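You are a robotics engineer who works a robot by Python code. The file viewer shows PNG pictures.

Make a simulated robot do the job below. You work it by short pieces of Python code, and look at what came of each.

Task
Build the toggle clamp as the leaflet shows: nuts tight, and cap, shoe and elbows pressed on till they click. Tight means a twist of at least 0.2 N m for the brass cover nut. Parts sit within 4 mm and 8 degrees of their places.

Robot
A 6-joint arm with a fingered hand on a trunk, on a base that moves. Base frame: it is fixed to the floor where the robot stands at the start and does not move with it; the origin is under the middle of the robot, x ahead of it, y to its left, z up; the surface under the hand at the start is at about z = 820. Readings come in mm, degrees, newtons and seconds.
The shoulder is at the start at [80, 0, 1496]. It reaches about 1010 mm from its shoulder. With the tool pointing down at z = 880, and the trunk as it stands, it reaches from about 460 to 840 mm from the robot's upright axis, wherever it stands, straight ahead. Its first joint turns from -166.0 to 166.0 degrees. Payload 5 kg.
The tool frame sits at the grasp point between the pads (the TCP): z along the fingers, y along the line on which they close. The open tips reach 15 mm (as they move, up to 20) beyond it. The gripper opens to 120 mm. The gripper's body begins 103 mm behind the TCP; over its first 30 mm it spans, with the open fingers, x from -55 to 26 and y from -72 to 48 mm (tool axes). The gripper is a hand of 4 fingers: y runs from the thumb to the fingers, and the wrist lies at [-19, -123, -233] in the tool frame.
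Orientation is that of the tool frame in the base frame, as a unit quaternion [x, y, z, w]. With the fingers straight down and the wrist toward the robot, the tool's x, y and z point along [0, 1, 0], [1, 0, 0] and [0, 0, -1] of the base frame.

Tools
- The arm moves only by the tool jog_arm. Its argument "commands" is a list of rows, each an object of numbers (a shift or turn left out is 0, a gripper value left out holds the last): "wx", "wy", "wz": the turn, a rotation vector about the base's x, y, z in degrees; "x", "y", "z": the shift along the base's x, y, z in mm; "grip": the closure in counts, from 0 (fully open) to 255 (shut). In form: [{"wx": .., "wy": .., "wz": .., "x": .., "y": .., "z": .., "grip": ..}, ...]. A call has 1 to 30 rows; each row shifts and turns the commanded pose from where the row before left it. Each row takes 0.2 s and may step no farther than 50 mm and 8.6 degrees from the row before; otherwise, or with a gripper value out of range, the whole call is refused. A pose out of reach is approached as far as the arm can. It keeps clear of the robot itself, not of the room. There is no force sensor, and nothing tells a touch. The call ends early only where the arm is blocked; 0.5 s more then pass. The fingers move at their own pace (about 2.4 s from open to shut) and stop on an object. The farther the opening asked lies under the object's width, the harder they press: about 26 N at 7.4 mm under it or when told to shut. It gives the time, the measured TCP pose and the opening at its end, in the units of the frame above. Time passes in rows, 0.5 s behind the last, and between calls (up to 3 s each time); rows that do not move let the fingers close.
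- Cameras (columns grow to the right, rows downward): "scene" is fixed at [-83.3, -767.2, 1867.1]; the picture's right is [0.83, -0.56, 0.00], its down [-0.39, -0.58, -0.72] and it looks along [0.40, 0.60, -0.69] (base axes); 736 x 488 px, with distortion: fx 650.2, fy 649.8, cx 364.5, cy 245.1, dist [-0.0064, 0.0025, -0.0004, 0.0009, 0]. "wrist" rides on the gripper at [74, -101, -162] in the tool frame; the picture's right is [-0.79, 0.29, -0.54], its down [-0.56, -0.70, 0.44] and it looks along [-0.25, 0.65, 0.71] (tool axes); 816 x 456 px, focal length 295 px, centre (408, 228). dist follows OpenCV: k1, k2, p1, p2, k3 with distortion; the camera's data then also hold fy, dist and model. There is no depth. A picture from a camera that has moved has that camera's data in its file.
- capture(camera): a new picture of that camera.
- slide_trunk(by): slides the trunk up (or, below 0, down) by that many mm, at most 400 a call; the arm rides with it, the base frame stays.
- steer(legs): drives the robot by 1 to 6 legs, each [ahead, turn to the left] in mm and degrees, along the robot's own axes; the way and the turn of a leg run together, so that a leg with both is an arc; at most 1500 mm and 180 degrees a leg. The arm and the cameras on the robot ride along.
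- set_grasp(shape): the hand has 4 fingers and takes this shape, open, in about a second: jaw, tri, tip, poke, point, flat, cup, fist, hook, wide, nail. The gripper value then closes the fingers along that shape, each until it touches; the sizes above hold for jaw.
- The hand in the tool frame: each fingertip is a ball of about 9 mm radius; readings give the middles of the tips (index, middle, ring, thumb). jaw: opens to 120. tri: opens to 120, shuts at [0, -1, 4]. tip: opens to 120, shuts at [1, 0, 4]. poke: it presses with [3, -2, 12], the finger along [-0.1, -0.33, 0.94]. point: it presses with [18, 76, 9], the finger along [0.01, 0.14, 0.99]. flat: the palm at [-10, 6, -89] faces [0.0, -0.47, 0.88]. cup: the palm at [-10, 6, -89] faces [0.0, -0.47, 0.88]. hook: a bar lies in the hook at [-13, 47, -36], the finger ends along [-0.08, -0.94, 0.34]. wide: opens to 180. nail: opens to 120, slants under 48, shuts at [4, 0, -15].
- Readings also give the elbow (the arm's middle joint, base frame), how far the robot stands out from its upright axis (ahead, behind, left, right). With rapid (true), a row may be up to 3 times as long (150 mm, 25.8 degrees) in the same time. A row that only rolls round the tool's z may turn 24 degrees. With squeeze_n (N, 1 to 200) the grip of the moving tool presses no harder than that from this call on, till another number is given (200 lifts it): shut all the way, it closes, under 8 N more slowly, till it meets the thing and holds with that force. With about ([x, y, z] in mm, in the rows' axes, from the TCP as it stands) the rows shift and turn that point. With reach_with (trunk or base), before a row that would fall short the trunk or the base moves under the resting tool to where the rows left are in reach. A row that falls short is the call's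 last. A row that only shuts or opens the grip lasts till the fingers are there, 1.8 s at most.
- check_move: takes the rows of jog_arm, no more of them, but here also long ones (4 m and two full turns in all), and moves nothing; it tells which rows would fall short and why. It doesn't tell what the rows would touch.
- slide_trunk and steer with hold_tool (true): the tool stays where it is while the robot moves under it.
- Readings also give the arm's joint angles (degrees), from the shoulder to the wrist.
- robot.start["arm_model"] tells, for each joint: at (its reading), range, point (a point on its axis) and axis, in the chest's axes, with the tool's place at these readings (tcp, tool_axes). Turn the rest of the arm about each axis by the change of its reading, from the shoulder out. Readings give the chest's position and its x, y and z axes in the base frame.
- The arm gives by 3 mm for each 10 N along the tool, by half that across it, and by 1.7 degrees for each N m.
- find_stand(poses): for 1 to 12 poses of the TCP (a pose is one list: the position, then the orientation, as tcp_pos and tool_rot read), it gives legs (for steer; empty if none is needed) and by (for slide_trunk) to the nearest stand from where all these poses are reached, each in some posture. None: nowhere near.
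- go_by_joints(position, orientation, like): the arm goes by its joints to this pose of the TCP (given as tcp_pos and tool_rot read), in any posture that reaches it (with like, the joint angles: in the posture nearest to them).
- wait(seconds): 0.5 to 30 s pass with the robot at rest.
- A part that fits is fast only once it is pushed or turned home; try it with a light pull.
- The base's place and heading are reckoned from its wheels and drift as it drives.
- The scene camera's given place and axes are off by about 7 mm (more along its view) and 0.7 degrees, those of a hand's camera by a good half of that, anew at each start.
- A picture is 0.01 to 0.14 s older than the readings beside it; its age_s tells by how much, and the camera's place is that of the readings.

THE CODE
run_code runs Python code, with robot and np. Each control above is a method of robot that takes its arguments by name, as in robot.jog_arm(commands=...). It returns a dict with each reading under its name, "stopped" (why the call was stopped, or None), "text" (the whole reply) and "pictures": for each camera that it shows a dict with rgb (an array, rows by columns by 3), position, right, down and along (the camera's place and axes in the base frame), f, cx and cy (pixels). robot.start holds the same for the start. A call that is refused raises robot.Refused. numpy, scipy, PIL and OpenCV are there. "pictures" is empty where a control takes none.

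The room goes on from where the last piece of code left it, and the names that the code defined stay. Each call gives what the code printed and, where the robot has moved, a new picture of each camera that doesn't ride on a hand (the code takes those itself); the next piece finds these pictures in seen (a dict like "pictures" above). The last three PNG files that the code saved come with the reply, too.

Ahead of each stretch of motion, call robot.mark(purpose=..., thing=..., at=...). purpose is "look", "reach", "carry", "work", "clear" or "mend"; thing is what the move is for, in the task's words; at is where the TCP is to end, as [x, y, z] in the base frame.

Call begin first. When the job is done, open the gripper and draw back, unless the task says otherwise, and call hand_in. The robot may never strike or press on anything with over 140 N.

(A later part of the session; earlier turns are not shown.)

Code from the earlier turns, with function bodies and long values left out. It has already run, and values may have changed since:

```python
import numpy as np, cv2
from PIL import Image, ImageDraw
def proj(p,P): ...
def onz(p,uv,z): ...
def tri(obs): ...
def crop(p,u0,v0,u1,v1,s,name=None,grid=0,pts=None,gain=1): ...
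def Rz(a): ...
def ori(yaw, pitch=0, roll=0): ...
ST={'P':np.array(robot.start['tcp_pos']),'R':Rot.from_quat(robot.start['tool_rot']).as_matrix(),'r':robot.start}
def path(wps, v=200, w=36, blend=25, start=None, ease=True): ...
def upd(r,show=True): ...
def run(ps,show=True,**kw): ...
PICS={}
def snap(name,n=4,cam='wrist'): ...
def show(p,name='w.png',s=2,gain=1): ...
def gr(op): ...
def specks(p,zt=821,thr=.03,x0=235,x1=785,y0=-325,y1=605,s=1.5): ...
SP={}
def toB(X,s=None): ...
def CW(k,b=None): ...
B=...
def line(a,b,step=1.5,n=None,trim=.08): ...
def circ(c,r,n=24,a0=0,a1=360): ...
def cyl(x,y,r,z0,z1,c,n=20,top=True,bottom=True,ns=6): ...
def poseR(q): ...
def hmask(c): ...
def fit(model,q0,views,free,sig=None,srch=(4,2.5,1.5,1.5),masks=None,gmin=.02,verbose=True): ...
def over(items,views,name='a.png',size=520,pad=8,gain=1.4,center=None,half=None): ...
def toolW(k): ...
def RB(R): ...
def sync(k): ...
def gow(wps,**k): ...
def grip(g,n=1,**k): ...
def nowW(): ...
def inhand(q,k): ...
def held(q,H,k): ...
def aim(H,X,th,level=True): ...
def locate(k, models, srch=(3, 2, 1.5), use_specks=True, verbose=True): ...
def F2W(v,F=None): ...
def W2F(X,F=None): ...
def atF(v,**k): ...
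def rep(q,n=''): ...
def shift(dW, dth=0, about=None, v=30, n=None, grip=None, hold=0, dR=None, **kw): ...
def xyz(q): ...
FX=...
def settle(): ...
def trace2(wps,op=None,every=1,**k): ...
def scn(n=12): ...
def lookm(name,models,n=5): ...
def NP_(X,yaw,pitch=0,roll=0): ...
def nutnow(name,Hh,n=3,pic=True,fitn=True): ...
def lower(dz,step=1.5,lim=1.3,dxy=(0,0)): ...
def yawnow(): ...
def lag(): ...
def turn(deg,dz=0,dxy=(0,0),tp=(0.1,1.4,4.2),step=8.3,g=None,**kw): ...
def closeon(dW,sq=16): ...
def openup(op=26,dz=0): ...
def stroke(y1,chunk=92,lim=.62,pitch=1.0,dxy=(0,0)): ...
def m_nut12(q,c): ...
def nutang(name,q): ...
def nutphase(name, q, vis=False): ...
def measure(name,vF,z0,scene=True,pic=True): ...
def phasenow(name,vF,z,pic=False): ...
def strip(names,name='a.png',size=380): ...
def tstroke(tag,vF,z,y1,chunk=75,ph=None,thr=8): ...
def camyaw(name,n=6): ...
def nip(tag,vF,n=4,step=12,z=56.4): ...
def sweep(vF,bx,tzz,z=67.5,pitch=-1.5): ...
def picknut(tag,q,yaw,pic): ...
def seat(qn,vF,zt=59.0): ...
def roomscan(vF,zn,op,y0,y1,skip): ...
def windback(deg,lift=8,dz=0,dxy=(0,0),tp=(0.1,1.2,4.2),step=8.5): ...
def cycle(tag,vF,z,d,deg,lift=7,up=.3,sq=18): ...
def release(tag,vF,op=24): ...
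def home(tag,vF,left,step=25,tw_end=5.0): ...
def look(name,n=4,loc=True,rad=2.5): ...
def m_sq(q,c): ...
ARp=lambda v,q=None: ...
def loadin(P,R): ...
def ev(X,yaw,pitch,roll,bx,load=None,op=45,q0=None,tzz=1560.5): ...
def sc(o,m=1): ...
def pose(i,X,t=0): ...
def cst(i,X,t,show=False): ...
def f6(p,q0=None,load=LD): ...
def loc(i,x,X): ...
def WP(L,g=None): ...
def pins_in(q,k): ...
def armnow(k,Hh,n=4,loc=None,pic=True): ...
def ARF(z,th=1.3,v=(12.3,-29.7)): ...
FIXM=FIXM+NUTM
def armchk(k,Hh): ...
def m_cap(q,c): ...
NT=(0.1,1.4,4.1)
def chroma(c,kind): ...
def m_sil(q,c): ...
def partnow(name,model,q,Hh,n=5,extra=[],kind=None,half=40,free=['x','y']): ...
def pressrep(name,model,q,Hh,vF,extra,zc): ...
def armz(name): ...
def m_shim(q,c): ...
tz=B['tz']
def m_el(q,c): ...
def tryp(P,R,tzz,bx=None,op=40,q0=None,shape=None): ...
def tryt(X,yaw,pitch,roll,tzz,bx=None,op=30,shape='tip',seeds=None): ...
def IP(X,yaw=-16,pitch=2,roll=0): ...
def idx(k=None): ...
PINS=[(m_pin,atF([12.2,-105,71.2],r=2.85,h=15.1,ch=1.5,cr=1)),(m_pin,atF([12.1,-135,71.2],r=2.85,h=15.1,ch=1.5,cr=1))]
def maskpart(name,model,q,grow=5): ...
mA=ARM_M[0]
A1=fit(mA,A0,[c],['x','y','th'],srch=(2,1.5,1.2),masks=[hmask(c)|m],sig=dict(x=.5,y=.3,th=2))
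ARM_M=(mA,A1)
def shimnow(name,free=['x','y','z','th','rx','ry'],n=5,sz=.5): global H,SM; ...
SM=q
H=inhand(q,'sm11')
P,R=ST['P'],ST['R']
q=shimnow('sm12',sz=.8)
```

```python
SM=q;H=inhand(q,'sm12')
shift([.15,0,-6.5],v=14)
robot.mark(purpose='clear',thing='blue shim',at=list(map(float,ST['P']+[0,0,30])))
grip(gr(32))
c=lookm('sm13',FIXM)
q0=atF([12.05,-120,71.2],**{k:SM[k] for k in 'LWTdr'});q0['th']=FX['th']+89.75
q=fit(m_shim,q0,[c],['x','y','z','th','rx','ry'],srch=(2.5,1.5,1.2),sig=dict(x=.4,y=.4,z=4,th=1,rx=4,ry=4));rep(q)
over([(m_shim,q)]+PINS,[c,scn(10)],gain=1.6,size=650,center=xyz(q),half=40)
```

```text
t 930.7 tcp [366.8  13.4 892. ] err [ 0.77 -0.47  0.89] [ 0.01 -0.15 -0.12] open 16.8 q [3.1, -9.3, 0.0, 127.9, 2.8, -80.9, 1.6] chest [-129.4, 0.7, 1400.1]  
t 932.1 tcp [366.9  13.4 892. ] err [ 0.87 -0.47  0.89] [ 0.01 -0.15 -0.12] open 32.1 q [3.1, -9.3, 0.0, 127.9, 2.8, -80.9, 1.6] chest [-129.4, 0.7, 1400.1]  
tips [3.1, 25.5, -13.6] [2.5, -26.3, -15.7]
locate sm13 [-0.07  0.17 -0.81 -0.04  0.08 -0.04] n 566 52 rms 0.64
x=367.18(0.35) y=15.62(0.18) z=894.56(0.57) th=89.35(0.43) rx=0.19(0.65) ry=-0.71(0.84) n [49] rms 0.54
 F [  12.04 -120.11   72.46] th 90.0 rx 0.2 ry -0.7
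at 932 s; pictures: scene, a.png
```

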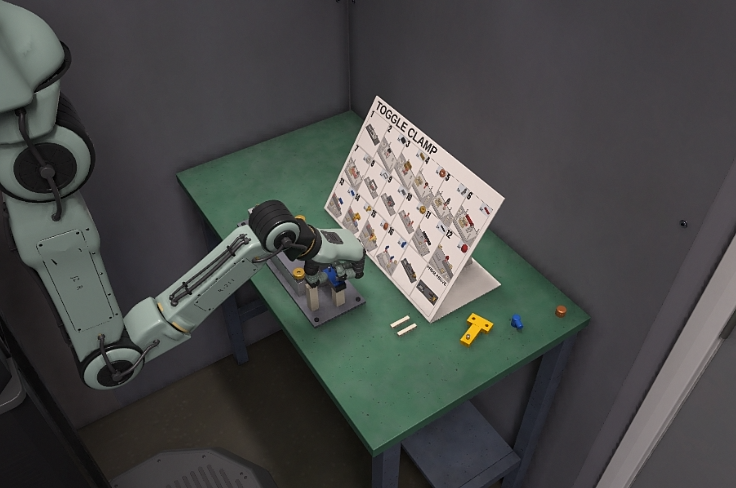

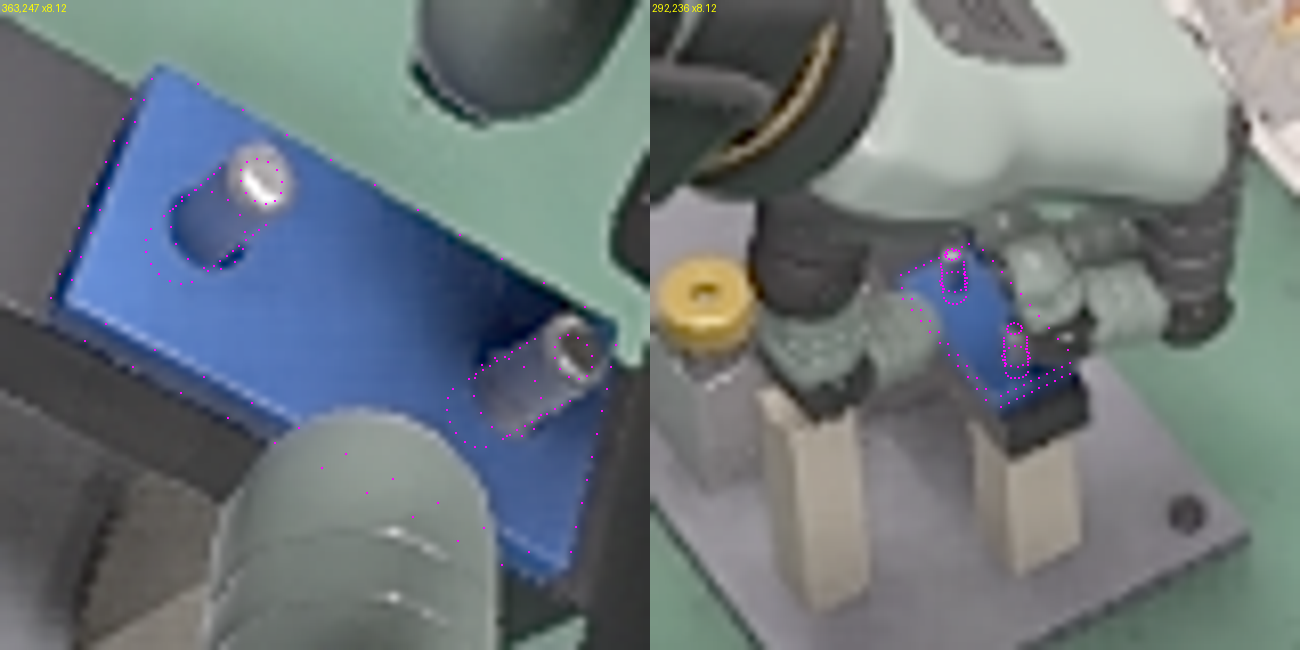

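```python
SM_M=(m_shim,dict(q,z=FX['z']+71.6,rx=0,ry=0))
ims=[];OO={}
for k in ['cp1','ar0','ar9','ck4','cp2','ar10']:
    c=CW(k);u=proj(c,[552,-213,828]);dd_=np.linalg.norm(c['position']-[552,-213,828]);print(k,u.round(),c['position'].round(),dd_.round())
    h=int(295*55/dd_)+4;OO[k]=(int(round(u[0]-h)),int(round(u[1]-h)),500/(2*h));ims.append(crop(c,OO[k][0],OO[k][1],OO[k][0]+2*h,OO[k][1]+2*h,OO[k][2],gain=1.1))
M=Image.new('RGB',(1500,1000))
for i,im in enumerate(ims):M.paste(im,((i%3)*500,(i//3)*500))
M.save('a.png')
```

```text
cp1 [341. 191.] [ 426.  -55. 1052.] 302.0
ar0 [214. 282.] [ 529. -274. 1131.] 310.0
ar9 [214. 282.] [ 529. -272. 1132.] 310.0
ck4 [222. 321.] [ 483. -245. 1170.] 350.0
cp2 [362. 160.] [ 425.  -60. 1000.] 263.0
ar10 [378. 224.] [ 314. -173. 1122.] 381.0
at 932 s; pictures: a.png
```

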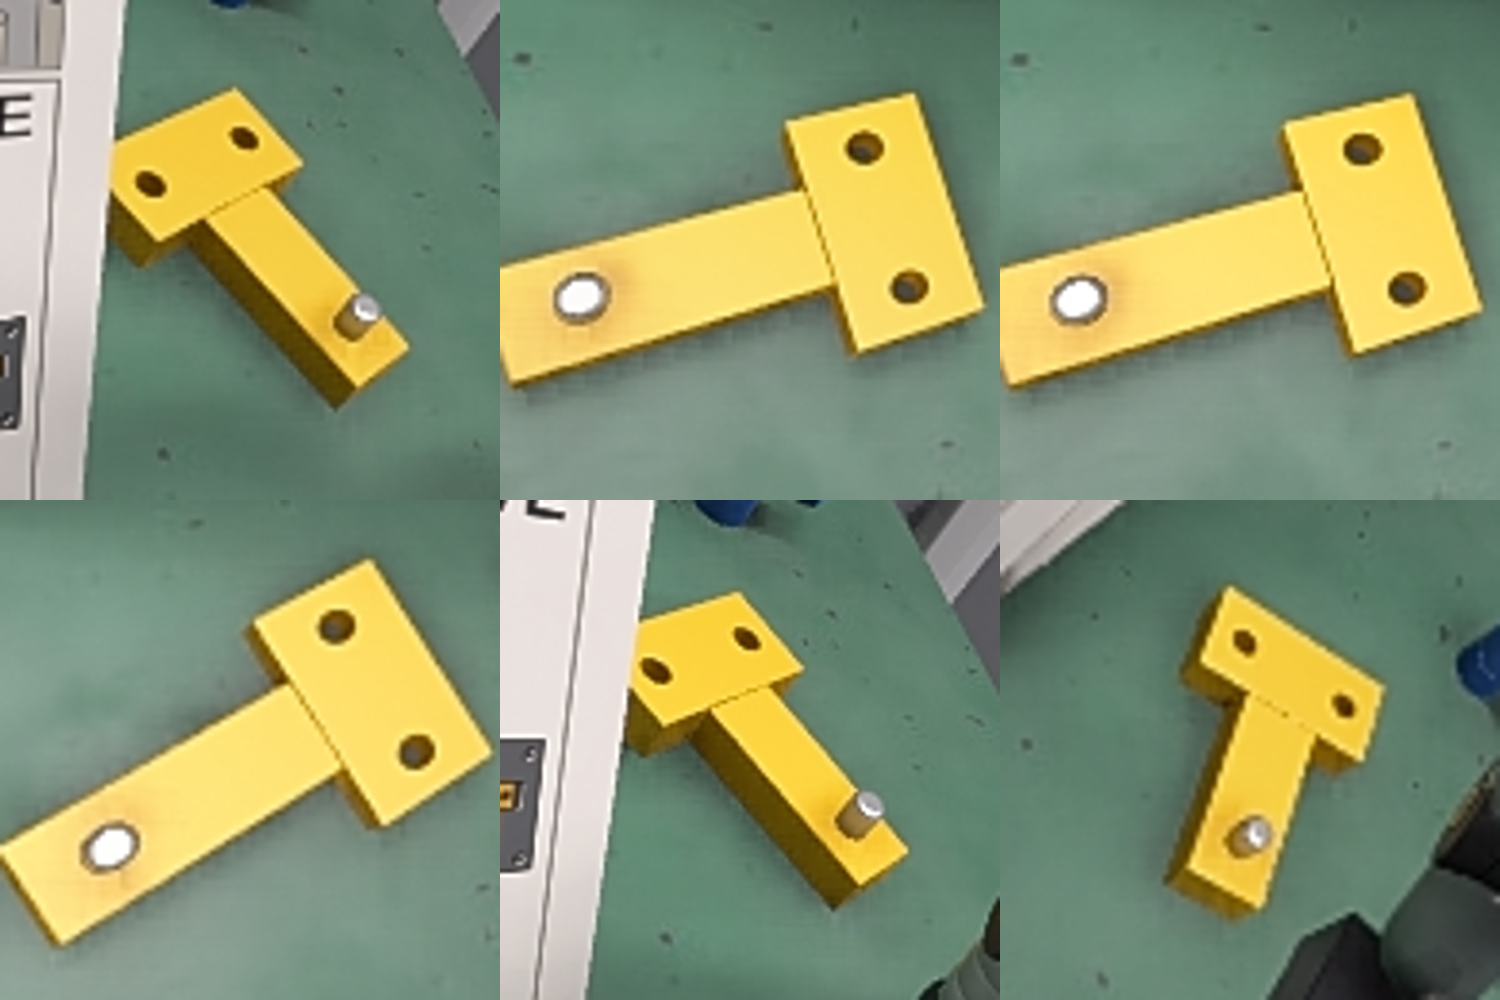

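```python
def m_T(q,c):
    a,b,w,L,T=q['W']/2,q['B']/2,q['w']/2,q['L'],q['T'];o=[]
    V=[(a,-b),(a,b),(-a,b),(-a,w),(-L,w),(-L,-w),(-a,-w),(-a,-b)]
    for i in range(8):
        p,r=np.array(V[i]),np.array(V[(i+1)%8]);n=max(4,int(np.linalg.norm(r-p)/4)) if i not in(3,5) else 12
        n={0:12,1:6,2:4,3:12,4:5,5:12,6:4,7:6}[i]
        o.append(line(np.r_[p,T],np.r_[r,T],n=n));e=r-p;nn=np.array([e[1],-e[0]])
        if nn@(c[:2]-p)/np.linalg.norm(nn)>25:o.append(line(np.r_[p,0],np.r_[r,0],n=n))
    for s in(1,-1):o.append(circ((0,s*q['d']/2,T),q['r'],12))
    o.append(circ((-q['p'],0,T+q['ph']),q['pr']-.6,12))
    if np.hypot(c[0]+q['p'],c[1])>.35*c[2]:o.append(cyl(-q['p'],0,q['pr'],T,T+q['ph']-1.5,c,n=12,top=False,ns=4))
    return np.concatenate(o)
def clk(k,p,z): return onz(CW(k),np.array(p)/OO[k][2]+OO[k][:2]-.5,tz+z)
h1,h2=clk('ar0',(365,148),12),clk('ar0',(410,287),12);pn=clk('ar0',(81,297),22);print(h1,h2,pn)
ce=(h1+h2)/2;th=np.degrees(np.arctan2(*(ce-pn)[[1,0]]));print(th,np.linalg.norm((ce-pn)[:2]))
TT=dict(x=ce[0],y=ce[1],z=tz,th=th,W=24,B=48,w=18,L=70,T=12,d=30,r=3.4,p=58,pr=3.8,ph=10)
V=[CW(k) for k in ['ar0','ar9','ck4','cp2','ar10','cp1']]
MS=[]
for v in V:
    g=v['rgb'].astype(int);MS.append(hmask(v)|(cv2.dilate(((g.min(2)>170)&(np.ptp(g,axis=2)<25)).astype(np.uint8),np.ones((3,3)))*255*(v is V[3] or v is V[5])).astype(np.uint8))
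TT=fit(m_T,TT,V[:3],['x','y','th','W','B','w','L','d','r','p','pr'],srch=(4,3,2,1.5))
TT=fit(m_T,TT,V,['x','y','th','W','B','w','L','T','d','r','p','pr','ph'],srch=(3,2,1.5),masks=MS)
over([(m_T,TT)],V,gain=1.1,size=500)
```

```text
[ 568.74 -193.    834.04] [ 578.97 -221.12  834.04] [ 526.92 -224.75  844.04]
20.649941080794537 50.16607916916631
x=573.87(0.03) y=-207.15(0.03) th=19.98(0.05) W=23.70(0.07) B=47.80(0.11) w=19.80(0.07) L=64.52(0.22) d=29.98(0.11) r=3.40(0.04) p=58.16(0.08) pr=4.91(0.07) n [109, 106, 97] rms 0.42
Traceback (most recent call last):
  File "code365", line 23, in <module>
    TT=fit(m_T,TT,V,['x','y','th','W','B','w','L','T','d','r','p','pr','ph'],srch=(3,2,1.5),masks=MS)
ValueError: operands could not be broadcast together with shapes (142,2) (137,2)
at 932 s; pictures: none, as the robot has not moved
```

```python
def m_T(q,c):
    a,b,w,L,T=q['W']/2,q['B']/2,q['w']/2,q['L'],q['T'];o=[]
    V=[(a,-b),(a,b),(-a,b),(-a,w),(-L,w),(-L,-w),(-a,-w),(-a,-b)]
    V0=[(12,-24),(12,24),(-12,24),(-12,10),(-64,10),(-64,-10),(-12,-10),(-12,-24)]
    for i in range(8):
        p,r=np.array(V[i]),np.array(V[(i+1)%8]);n={0:12,1:6,2:4,3:12,4:5,5:12,6:4,7:6}[i]
        o.append(line(np.r_[p,T],np.r_[r,T],n=n));e=np.subtract(V0[(i+1)%8],V0[i]);nn=np.array([e[1],-e[0]])
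        if nn@(c[:2]-V0[i])/np.linalg.norm(nn)>25:o.append(line(np.r_[p,0],np.r_[r,0],n=n))
    for s in(1,-1):o.append(circ((0,s*q['d']/2,T),q['r'],12))
    o.append(circ((-q['p'],0,T+q['ph']),q['pr']-.4,12))
    if np.hypot(c[0]+50,c[1])>.35*c[2]:o.append(cyl(-q['p'],0,q['pr'],T,T+q['ph']-1.5,c,n=12,top=False,ns=4))
    return np.concatenate(o)
print(tri([(CW(k),np.array(p)/OO[k][2]+OO[k][:2]-.5) for k,p in (('ar0',(81,297)),('ck4',(110,347)),('cp2',(369,303)),('ar10',(254,331)))]))
print(tri([(CW(k),np.array(p)/OO[k][2]+OO[k][:2]-.5) for k,p in (('ar0',(365,148)),('ck4',(337,127)),('cp2',(156,171)),('ar10',(244,141)))]))
TT=dict(TT,p=50.5,pr=3.8,L=64,T=12,ph=9)
TT=fit(m_T,TT,V,['x','y','th','W','B','w','L','T','d','r','p','pr','ph'],srch=(3,2,1.5),masks=MS)
over([(m_T,TT)],V,gain=1.1,size=500)
```

```text
(array([ 526.88, -223.98,  841.84]), [array([ 0.1, -0.5]), array([ 0.3, -0.4]), array([-0.1,  0.8]), array([0.7, 0.3])])
(array([ 568.78, -192.87,  833.89]), [array([ 0. , -0.1]), array([-0. , -0.2]), array([-0.2,  0. ]), array([0.2, 0.3])])
x=573.92(0.03) y=-207.13(0.03) th=19.99(0.04) W=23.75(0.06) B=47.84(0.09) w=19.80(0.05) L=61.80(0.05) T=11.75(0.04) d=29.97(0.09) r=3.37(0.03) p=50.21(0.06) pr=3.36(0.04) ph=8.87(0.20) n [112, 113, 110, 116, 141, 111] rms 0.50
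at 932 s; pictures: a.png
```

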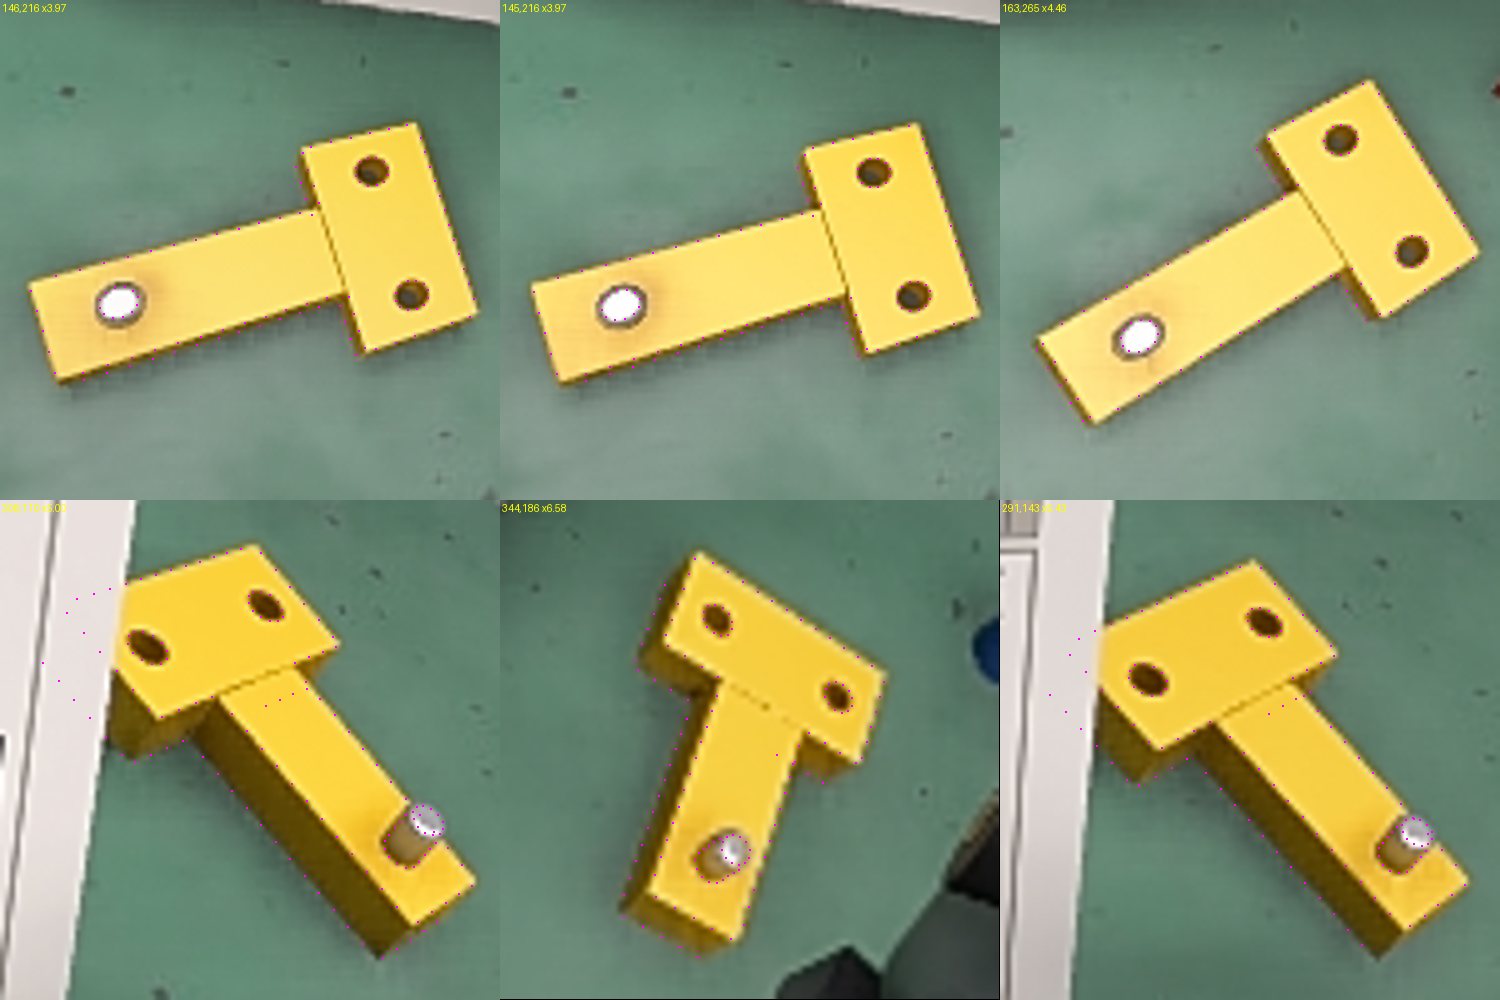

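```python
sync('sm13');P,R=nowW()
GT=xyz(TT)+Rz(TT['th'])@[-25,0,9.3];print(GT,NT)
W=[(P+[0,0,26],R),(np.array([420,-150,925.]),ori(10,-1.5)),(np.r_[GT[:2]+[-14,-8],tz+62],ori(20,-1.5))]
ps=trace2(W,op=34,v=[60,220,170],every=2)
robot.mark(purpose='reach',thing='yellow T',at=list(map(float,toB(NP_(GT,20,-1.5)[0]))))
gow(W,op=34,v=[60,220,170])
upd(robot.set_grasp(shape='tri'));ST['shape']='tri';print(ST['r']['fingertips'])
c=look('t0',rad=3);sync('t0');show(c,'w.png',2,gain=1.1)
fit(m_T,TT,[c],['x','y','th'],srch=(3,2,1.5));
```

```text
sync [0.28 0.09 0.23] [-0.11  0.01 -0.18]
[ 550.43 -215.68  831.34] (0.1, 1.4, 4.1)
0 [369.  12. 895.] [  3.  -9.   0. 128.   3. -82.   2.] e0 leaf 98(fing) wall 342(fing) 
2 [372.   3. 915.] [  5.  -7.   0. 130.   4. -86.  -0.] e0 leaf 106(fing) wall 340(fing) 
4 [395. -71. 921.] [ 18.  -1.   0. 125.  15. -89. -17.] e0 leaf 89(fing) wall 317(fing) 
6 [ 425. -147.  922.] [ 28.   7.   0. 116.  23. -91. -31.] e0 leaf 65(fing) wall 288(fing) 
8 [ 477. -186.  905.] [ 30.  16.   0. 101.  26. -87. -40.] e0 leaf 17(fing) wall 237(fing) 
10 [ 527. -218.  887.] [ 31.  24.   0.  85.  29. -83. -47.] e0 leaf 34(fing) wall 189(fing) 
11 [ 536. -224.  884.] [ 31.  26.   0.  81.  29. -82. -49.] e0 leaf 41(fing) wall 180(fing) 
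sim rows 12 ikerr 0.0 {'leaf': (17, 'fing', 8), 'wall': (180, 'fing', 11), 'table': (136, 'hand', 11), 'q2': (16, 'col', 0)} q [ 31.4   25.85   0.    81.3   29.39 -81.9  -48.9 ]
t 935.0 tcp [ 533.9 -222.1  885.3] err [-0.08 -0.96  1.04] [ 0.31 -0.01  0.44] open 32.1 q [31.6, 26.2, 0.0, 80.9, 29.8, -82.2, -49.4] chest [-129.3, 0.6, 1400.1]  
t 935.9 tcp [ 533.9 -221.8  885.2] err [-0.08 -0.66  0.94] [ 0.18 -0.2   0.37] open 113.0 q [31.6, 26.0, 0.0, 81.1, 29.8, -82.1, -49.3] chest [-129.3, 0.6, 1400.1]  
[[10.6, 66.3, 5.4], [-12.2, 59.9, 4.6], [-32.9, -8.3, -64.9], [0.8, -67.7, 3.0]]
obs {'t0': 44} rms 0.61
  t0 [-0.41  0.58 -1.14 -0.1  -0.16 -0.07]
 seg 11 [ 2.95 -2.33 -0.23 -0.09]
sync [ 0.19 -0.03  1.26] [ 0.12 -0.05  0.37]
x=573.89(0.05) y=-207.09(0.06) th=19.89(0.09) n [140] rms 0.60
at 936 s; pictures: scene, w.png
```

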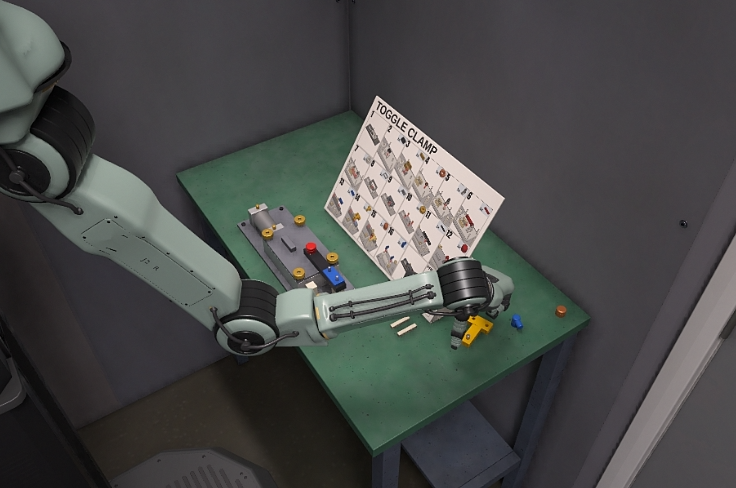

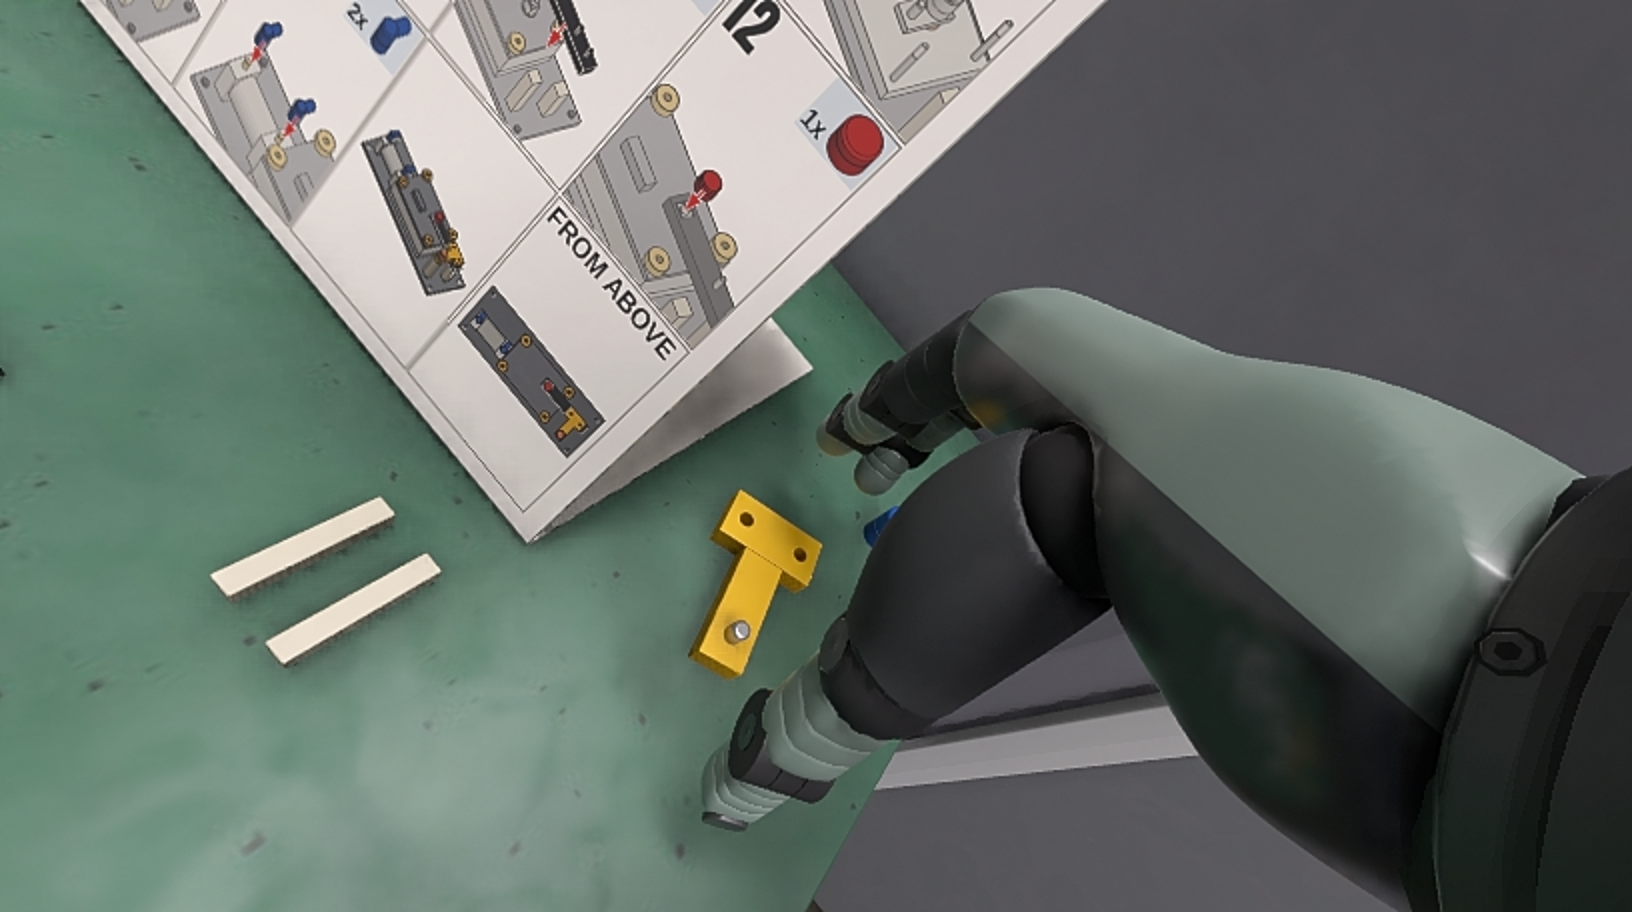

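```python
W=[NP_(GT+[-3,-1.5,30],20,-1.2)+(gr(84),),NP_(GT+[0,0,13],20,-1.2)+(gr(84),)]
gow(W,op=90,v=[60,45],squeeze_n=16,hold=1)
c=look('t1',rad=2);sync('t1');q=fit(m_T,TT,[c],['x','y','th'],srch=(2,1.5))
def tipsin(k,q):
    P,R=toolW(k);t=np.array(PICS[k]['read']['fingertips']);return ((P+t@R.T-xyz(q))@poseR(q))[[0,1,3]]
print(ST['r']['fingertips']);print(tipsin('t1',q))
over([(m_T,q)],[c],gain=1.3,size=700,pad=40)
```

```text
sim rows 7 ikerr 0.0 {'leaf': (33, 'fing', 5), 'wall': (153, 'fing', 5), 'table': (100, 'hand', 6), 'q2': (51, 'col', 0)} q [ 29.97  26.32   0.    74.62  29.17 -76.01 -50.72]
t 937.8 tcp [ 547.6 -214.9  846.4] err [ 0.99 -1.18 -2.24] [-0.05  0.04 -0.14] open 81.8 q [30.0, 26.5, 0.0, 74.1, 29.2, -75.7, -50.9] chest [-129.3, 0.5, 1400.1]  
obs {'t1': 26} rms 0.61
  t1 [-0.09 -0.28 -1.17  0.03 -0.05  0.08]
 seg 11 [ 2.95 -2.33 -0.23 -0.09]
sync [ 0.12 -0.61 -1.82] [ 0.05  0.09 -0.01]
x=573.75(0.05) y=-207.11(0.05) th=19.94(0.09) n [127] rms 0.64
[[11.3, 51.2, 5.0], [-10.9, 50.9, 4.8], [-32.9, -8.3, -64.9], [0.3, -51.5, 3.3]]
[[ 24.86  10.53  20.58]
 [ 24.57 -11.67  20.74]
 [-77.84  -0.55  20.24]]
at 938 s; pictures: scene, a.png
```

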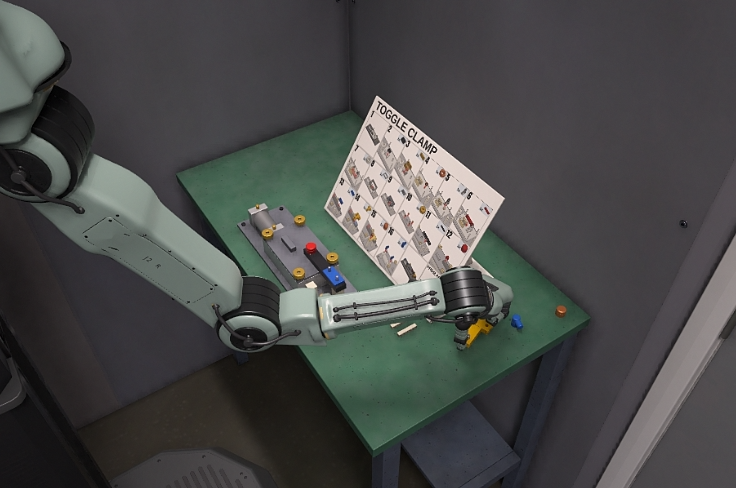

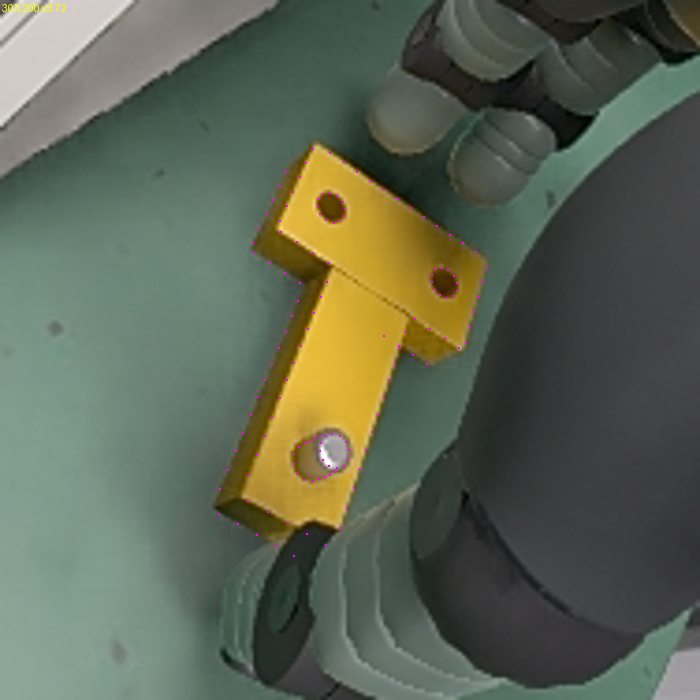

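```python
TT=q
dW=Rz(TT['th'])@[1.5,.55,0]
P,R=nowW()
run(path([(toB(P+dW+[0,0,-5]),RB(R)),(toB(P+dW+[0,0,-10.9]),RB(R))],v=[30,22]))
c=look('t2',rad=2);q=fit(m_T,TT,[c],['x','y','th'],srch=(2,1.5));print(tipsin('t2',q))
```

```text
t 938.8 tcp [ 548.5 -213.5  836. ] err [ 0.54 -0.2   0.08] [-0.1  -0.06 -0.12] open 81.9 q [29.8, 26.5, 0.0, 72.3, 29.3, -74.1, -51.6] chest [-129.3, 0.6, 1400.1]  
obs {'t2': 24} rms 0.61
  t2 [-0.44 -0.39 -0.76  0.02 -0.15  0.05]
 seg 11 [ 2.94 -2.33 -0.23 -0.09]
x=573.80(0.05) y=-207.09(0.06) th=19.97(0.09) n [104] rms 0.58
[[ 26.52  11.34  10.23]
 [ 26.2  -10.86  10.42]
 [-76.2    0.39   9.97]]
at 939 s; pictures: scene
```

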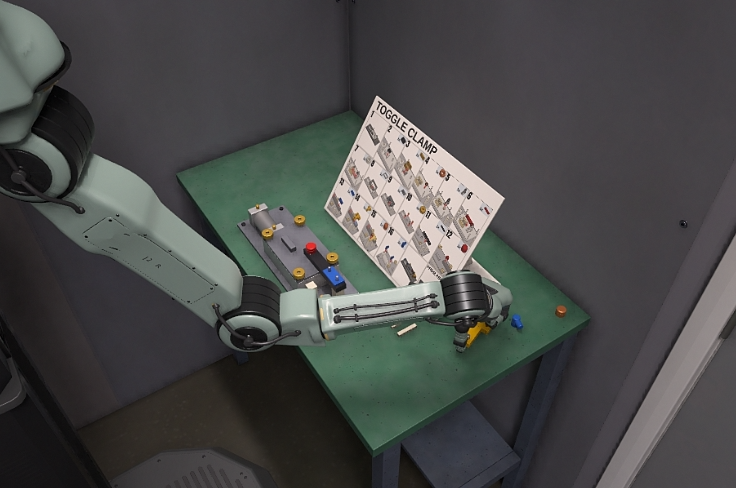

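```python
closeon([0,0,0],sq=16);settle()
c=look('t3',rad=2);q=fit(m_T,TT,[c],['x','y','th'],srch=(2,1.5));print(ST['r']['fingertips']);print(tipsin('t3',q));H=inhand(q,'t3');print(H[0])
over([(m_T,q)],[c],gain=1.3,size=700,pad=30)
```

```text
closed op 67.4 [[10.8, 43.5, 5.2], [-11.3, 44.5, 5.5], [-32.9, -7.2, -76.2], [0.0, -43.1, 3.5]] err [ 0.4 -0.3  0.1] lag [-0.2   0.01 -0.03]
t 941.2 tcp [ 548.4 -213.6  836. ] err [ 0.44 -0.3   0.08] [-0.13  0.1   0.04] open 67.4 q [29.8, 26.5, 0.0, 72.3, 29.3, -74.1, -51.6] chest [-129.3, 0.6, 1400.1]  
obs {'t3': 27} rms 0.61
  t3 [-0.57 -0.35 -0.67  0.01 -0.15  0.07]
 seg 11 [ 2.94 -2.33 -0.23 -0.09]
x=574.87(0.06) y=-206.81(0.06) th=20.00(0.10) n [91] rms 0.54
[[10.8, 43.5, 5.2], [-11.3, 44.5, 5.5], [-32.7, -4.5, -78.2], [0.0, -43.1, 3.5]]
[[ 17.57  10.92   9.53]
 [ 18.54 -11.18   9.26]
 [-69.06   0.24   9.66]]
[-0.14 25.78 14.42]
at 941 s; pictures: scene, a.png
```

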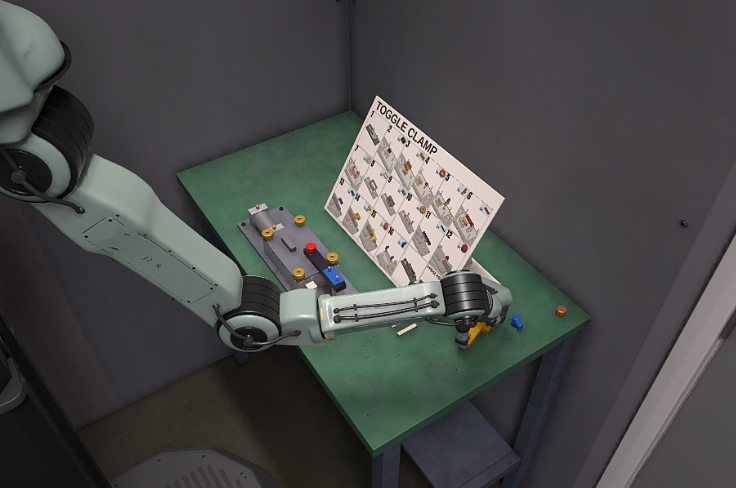

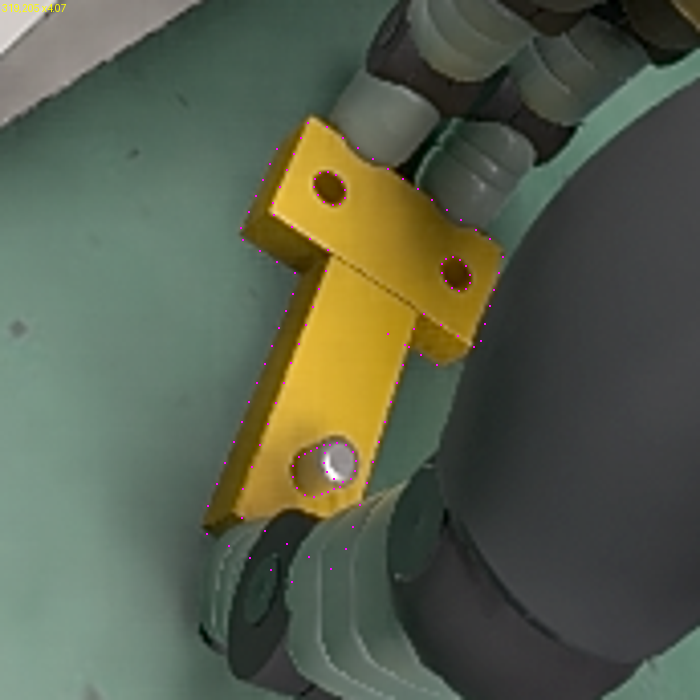

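```python
TT=q;sync('t3');P,R=nowW()
Pt,Rt=aim(H,F2W([12.07,-120,96]),FX['th']-.25)
robot.mark(purpose='carry',thing='yellow T',at=list(map(float,toB(Pt+[0,0,-20]))))
gow([(P+[0,0,12],R),(P+[-10,-3,32],R)],op=70,v=[40,80])
c=look('t4',rad=2);q0=held(TT,H,'t4');q=fit(m_T,q0,[c],['x','y','z','th','rx','ry'],srch=(2,1.5),sig=dict(x=1,y=1,z=.7,th=2,rx=3,ry=2));print(inhand(q,'t4')[0],ST['r']['fingertips'])
over([(m_T,q)],[c],gain=1.3,size=600,pad=20)
W=[(np.array([445,-190,925.]),ori(12,-1.2)),(Pt+[15,-40,8],Rt),(Pt,Rt)]
ps=trace2(W,op=70,v=[170,170,70],every=2)
```

```text
sync [-0.07  0.32  0.29] [-0.13  0.05 -0.07]
sim rows 5 ikerr 0.0 {'leaf': (32, 'fing', 0), 'wall': (157, 'fing', 0), 'table': (90, 'hand', 0), 'q2': (51, 'col', 4)} q [ 30.55  25.7    0.    78.99  28.84 -79.61 -49.29]
t 942.5 tcp [ 538.6 -215.3  867.3] err [ 0.71  0.69 -0.91] [-0.1   0.12  0.1 ] open 67.4 q [30.7, 25.7, 0.0, 78.9, 29.0, -79.5, -49.5] chest [-129.2, 0.5, 1400.1]  
obs {'t4': 27} rms 0.61
  t4 [ 0.42 -1.15 -1.4   0.04 -0.01 -0.04]
 seg 11 [ 2.94 -2.33 -0.22 -0.09]
x=565.07(0.33) y=-210.06(0.09) z=852.92(0.35) th=20.08(0.16) rx=0.36(0.28) ry=-0.18(0.28) n [93] rms 0.71
[-0.18 26.09 14.98] [[10.8, 43.5, 5.2], [-11.3, 44.5, 5.5], [-32.7, -4.5, -78.2], [0.0, -43.1, 3.5]]
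0 [ 531. -216.  874.] [ 31.  24.   0.  82.  28. -81. -48.] e0 leaf 33(fing) wall 176(fing) 
2 [ 480. -200.  904.] [ 32.  17.   0.  99.  27. -88. -41.] e0 leaf 20(fing) wall 227(fing) 
4 [ 434. -168.  927.] [ 30.  10.   0. 113.  24. -92. -33.] e0 leaf 53(fing) wall 274(fing) 
6 [ 402. -110.  932.] [ 24.   2.   0. 124.  18. -91. -23.] e0 leaf 80(fing) wall 306(fing) 
8 [371. -52. 937.] [ 14.  -4.   0. 132.   9. -91. -12.] e0 leaf 111(fing) wall 338(fing) 
10 [351. -11. 937.] [  6.  -8.   0. 136.   3. -90.  -4.] e0 leaf 129(fing) wall 359(fing) 
12 [343.  13. 933.] [  1. -10.   0. 137.  -0. -88.   0.] e0 leaf 134(fing) wall 368(fing) 
13 [341.  16. 932.] [  0. -11.   0. 137.  -1. -88.   1.] e0 leaf 135(fing) wall 369(fing)
at 943 s; pictures: scene, a.png
```

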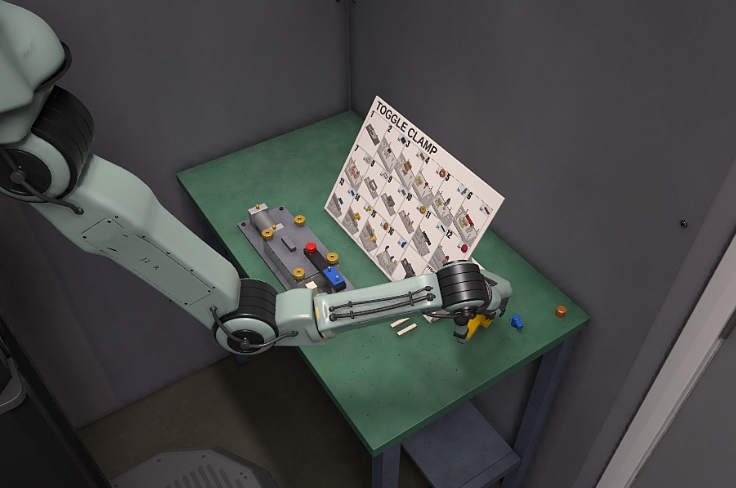

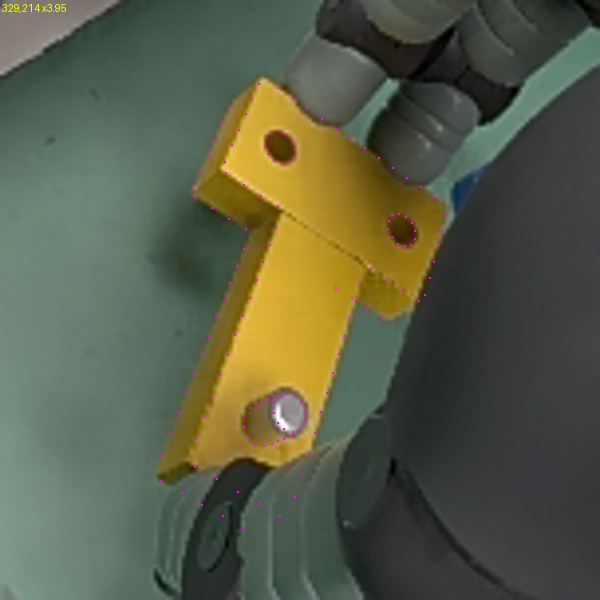

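```python
TT=q;H=inhand(q,'t4');Pt,Rt=aim(H,F2W([12.07,-120,94]),FX['th']-.25)
W=[(np.array([440,-198,922.]),ori(12,-1.2)),(Pt+[15,-40,8],Rt),(Pt,Rt)]
gow(W,op=70,v=[180,180,70],hold=1)
def tnow(name,n=5,sz=.4,extra=[],half=60):
    p=snap(name,n);p['seg']=ST['seg'];SP[name]=specks(CW(name),B['tz'],thr=.02)
    m=maskpart(name,m_T,held(TT,H,name),7);c=locate(name,FIXM+[ARM_M]+extra);SP.pop(name)
    q0=held(TT,H,name);rep(q0,'held')
    q=fit(m_T,q0,[c],['x','y','z','th','rx','ry'],srch=(2.5,1.5,1.2),sig=dict(x=1,y=1,z=sz,th=2,rx=2,ry=1.5));rep(q,'seen');print('inhand',inhand(q,name)[0])
    print('holes',[W2F(xyz(q)+poseR(q)@[0,s*15,0]) for s in (1,-1)],'end',W2F(xyz(q)+poseR(q)@[-50,0,0]))
    over([(m_T,q)]+PINS,[c,scn(10)],gain=1.3,size=650,center=xyz(q)+[-20,0,0],half=half)
    return q
q=tnow('t5');c=CW('t5')
A1=fit(mA,ARM_M[1],[c],['x','y','th'],srch=(2,1.5,1.2),masks=[hmask(c)|PICS['t5']['extra']],sig=dict(x=.5,y=.3,th=2));print([W2F(xyz(A1)+poseR(A1)@[A1['p1']+k*A1['pd'],0,A1['ph']]) for k in (0,1)])
```

```text
sim rows 15 ikerr 0.0 {'leaf': (25, 'fing', 1), 'wall': (176, 'fing', 0), 'table': (125, 'hand', 0), 'q2': (14, 'col', 13)} q [ -0.35 -10.65   0.   136.74  -1.19 -88.13   0.95]
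t 945.6 tcp [339.1  17.6 930.9] err [ 1.02 -1.12  0.04] [ 0.21 -0.33  0.14] open 67.3 q [0.2, -10.9, 0.0, 136.9, -0.6, -87.7, 0.6] chest [-129.2, 0.7, 1400.1]  
locate t5 [-0.26 -0.54 -1.23 -0.16 -0.06 -0.03] n 698 70 rms 0.59
held F [  12.12 -120.2    94.92] th -0.2 rx 0.2 ry -0.2
x=367.16(0.25) y=15.67(0.13) z=916.87(0.28) th=-0.78(0.14) rx=0.46(0.26) ry=0.03(0.25) n [92] rms 0.50
seen F [  12.01 -120.06   94.77] th -0.1 rx 0.5 ry 0.0
inhand [-0.04 25.98 15.13]
holes [array([  12.04, -105.06,   94.89]), array([  11.98, -135.06,   94.65])] end [ -37.99 -119.97   94.8 ]
x=368.58(0.10) y=105.53(0.05) th=-90.54(0.13) n [66] rms 0.55
[array([  12.55, -105.21,   85.87]), array([  12.62, -135.27,   85.87])]
at 946 s; pictures: scene, a.png
```

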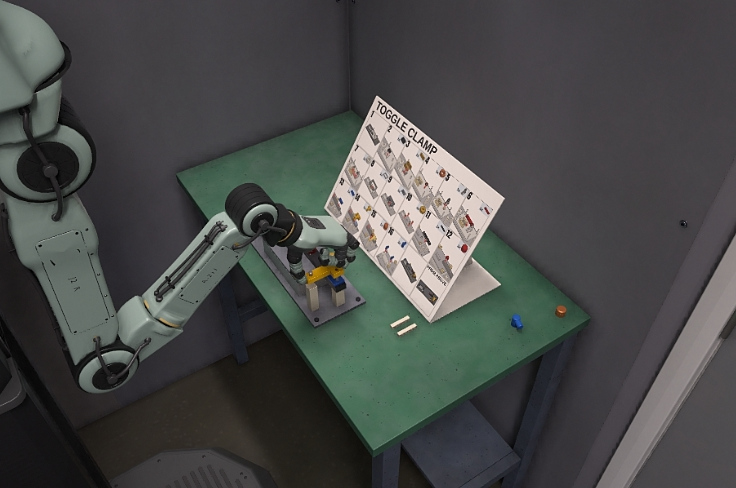

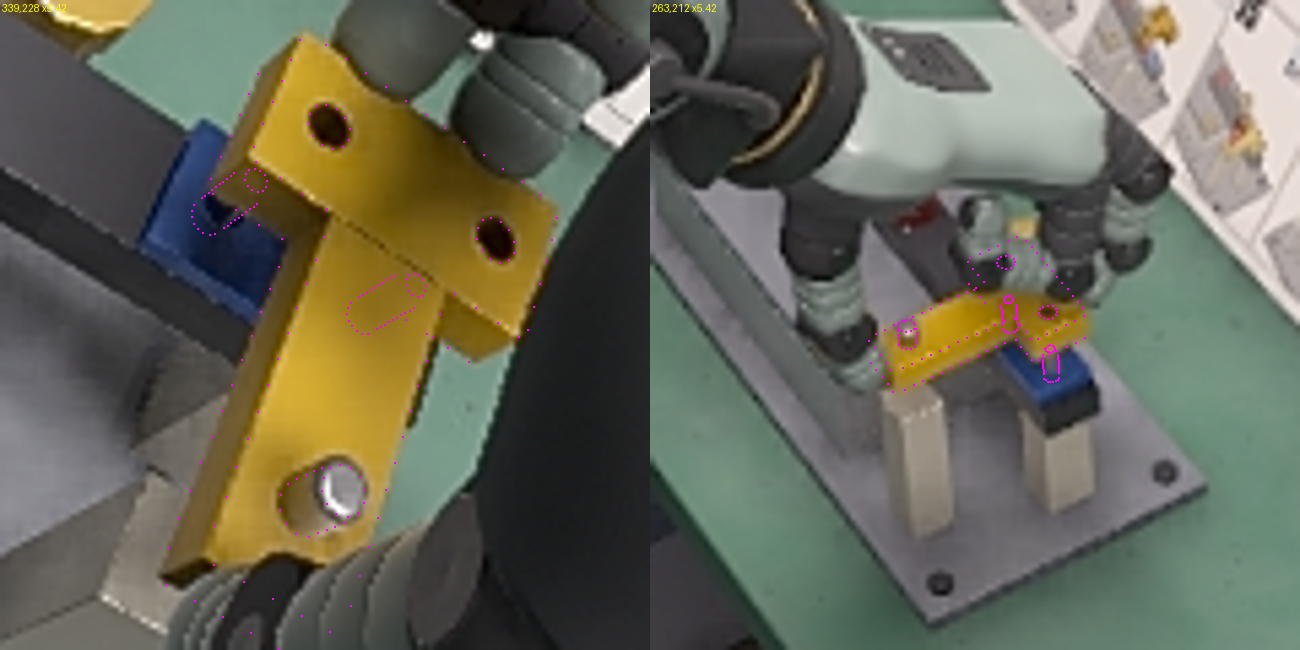

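```python
TT=q;H=inhand(q,'t5');sync('t5')
shift(F2W([12.25,-120.05,88.4])-xyz(q),v=22,hold=1)
q=tnow('t6')
```

```text
sync [ 0.   -0.28  0.85] [ 0.2  -0.17  0.05]
t 946.3 tcp [337.8  19.1 924.7] err [-0.51  0.66 -0.64] [0.17 0.   0.09] open 67.8 q [0.2, -11.3, 0.0, 135.9, -0.5, -86.5, 0.6] chest [-129.3, 0.7, 1400.1]  
locate t6 [-0.72 -1.36 -0.79 -0.21  0.06 -0.11] n 678 67 rms 0.61
held F [  12.28 -119.54   87.75] th -0.1 rx 0.5 ry 0.1
x=367.30(0.26) y=16.31(0.13) z=909.63(0.29) th=-1.24(0.14) rx=0.47(0.27) ry=0.64(0.24) n [93] rms 0.55
seen F [  12.15 -119.42   87.52] th -0.6 rx 0.5 ry 0.6
inhand [ 0.09 25.84 15.36]
holes [array([  12.29, -104.42,   87.65]), array([  12.  , -134.41,   87.4 ])] end [ -37.85 -118.93   88.08]
at 946 s; pictures: scene, a.png
```

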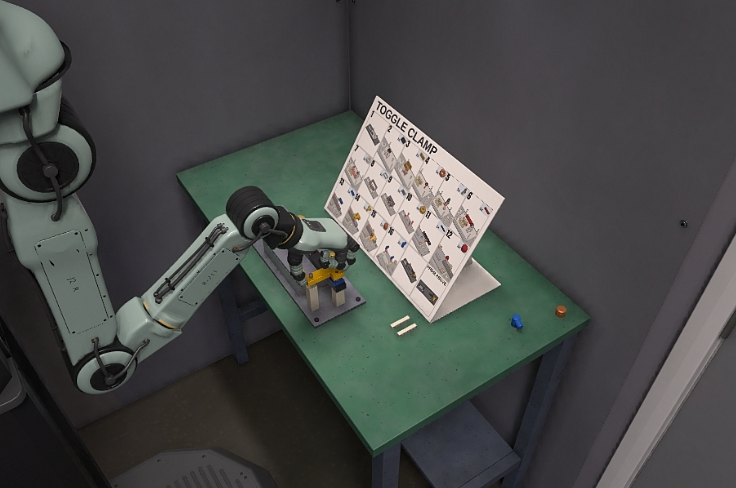

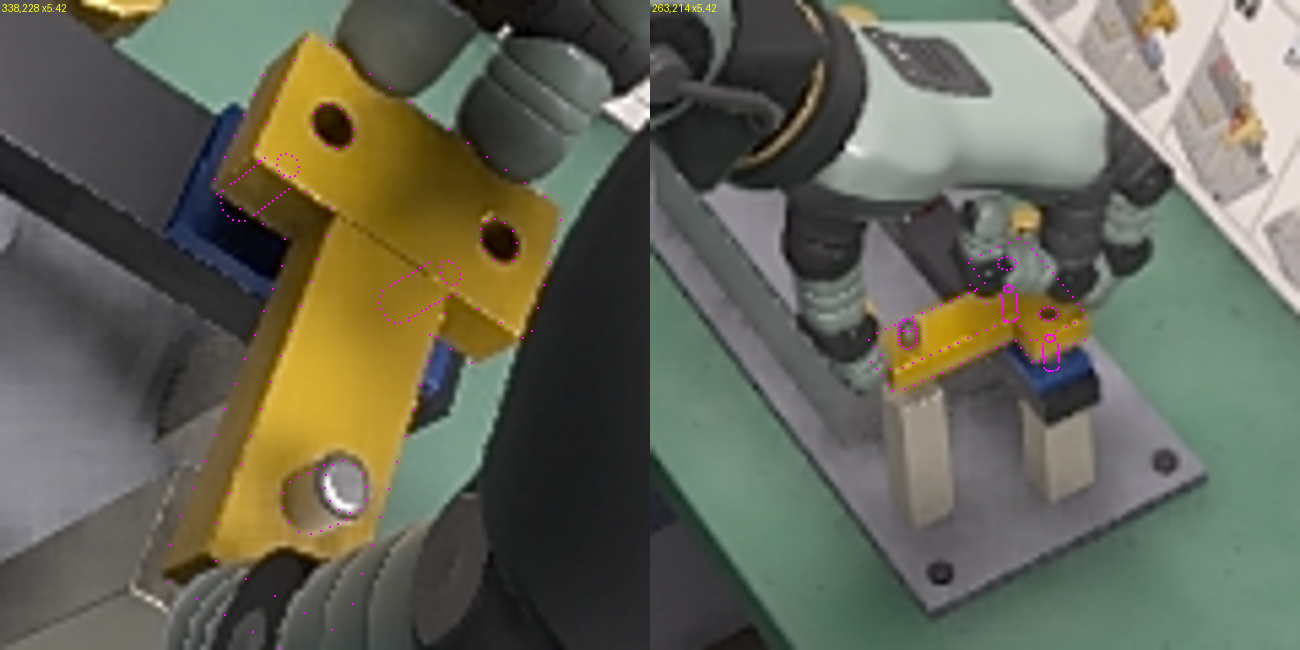

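```python
TT=q;H=inhand(q,'t6')
shift([0.05,-.6,-.3],dth=.35,about=xyz(q),n=1)
shift([0,0,-5],v=12)
q=tnow('t7',sz=.8)
```

```text
t 946.8 tcp [339.6  16.9 922.7] err [ 1.23 -0.78 -2.34] [ 0.17  0.   -0.26] open 67.8 q [0.5, -11.3, 0.0, 135.8, -0.3, -86.3, 0.4] chest [-129.3, 0.7, 1400.1]  
t 947.9 tcp [340.7  17.5 917.6] err [ 2.33 -0.18 -2.44] [ 0.17  0.   -0.26] open 67.7 q [0.4, -11.8, 0.0, 135.2, -0.4, -85.3, 0.5] chest [-129.3, 0.8, 1400.1]  
locate t7 [-0.54 -0.66 -1.24 -0.15 -0.04 -0.09] n 659 63 rms 0.61
held F [  12.27 -120.2    82.13] th -0.6 rx 0.5 ry 0.6
x=367.70(0.32) y=15.44(0.15) z=903.80(0.37) th=-1.24(0.15) rx=0.61(0.27) ry=0.51(0.26) n [93] rms 0.52
seen F [  12.55 -120.29   81.7 ] th -0.6 rx 0.6 ry 0.5
inhand [ 0.01 26.11 15.79]
holes [array([  12.7 , -105.29,   81.86]), array([  12.4 , -135.28,   81.54])] end [ -37.44 -119.8    82.14]
at 948 s; pictures: scene, a.png
```

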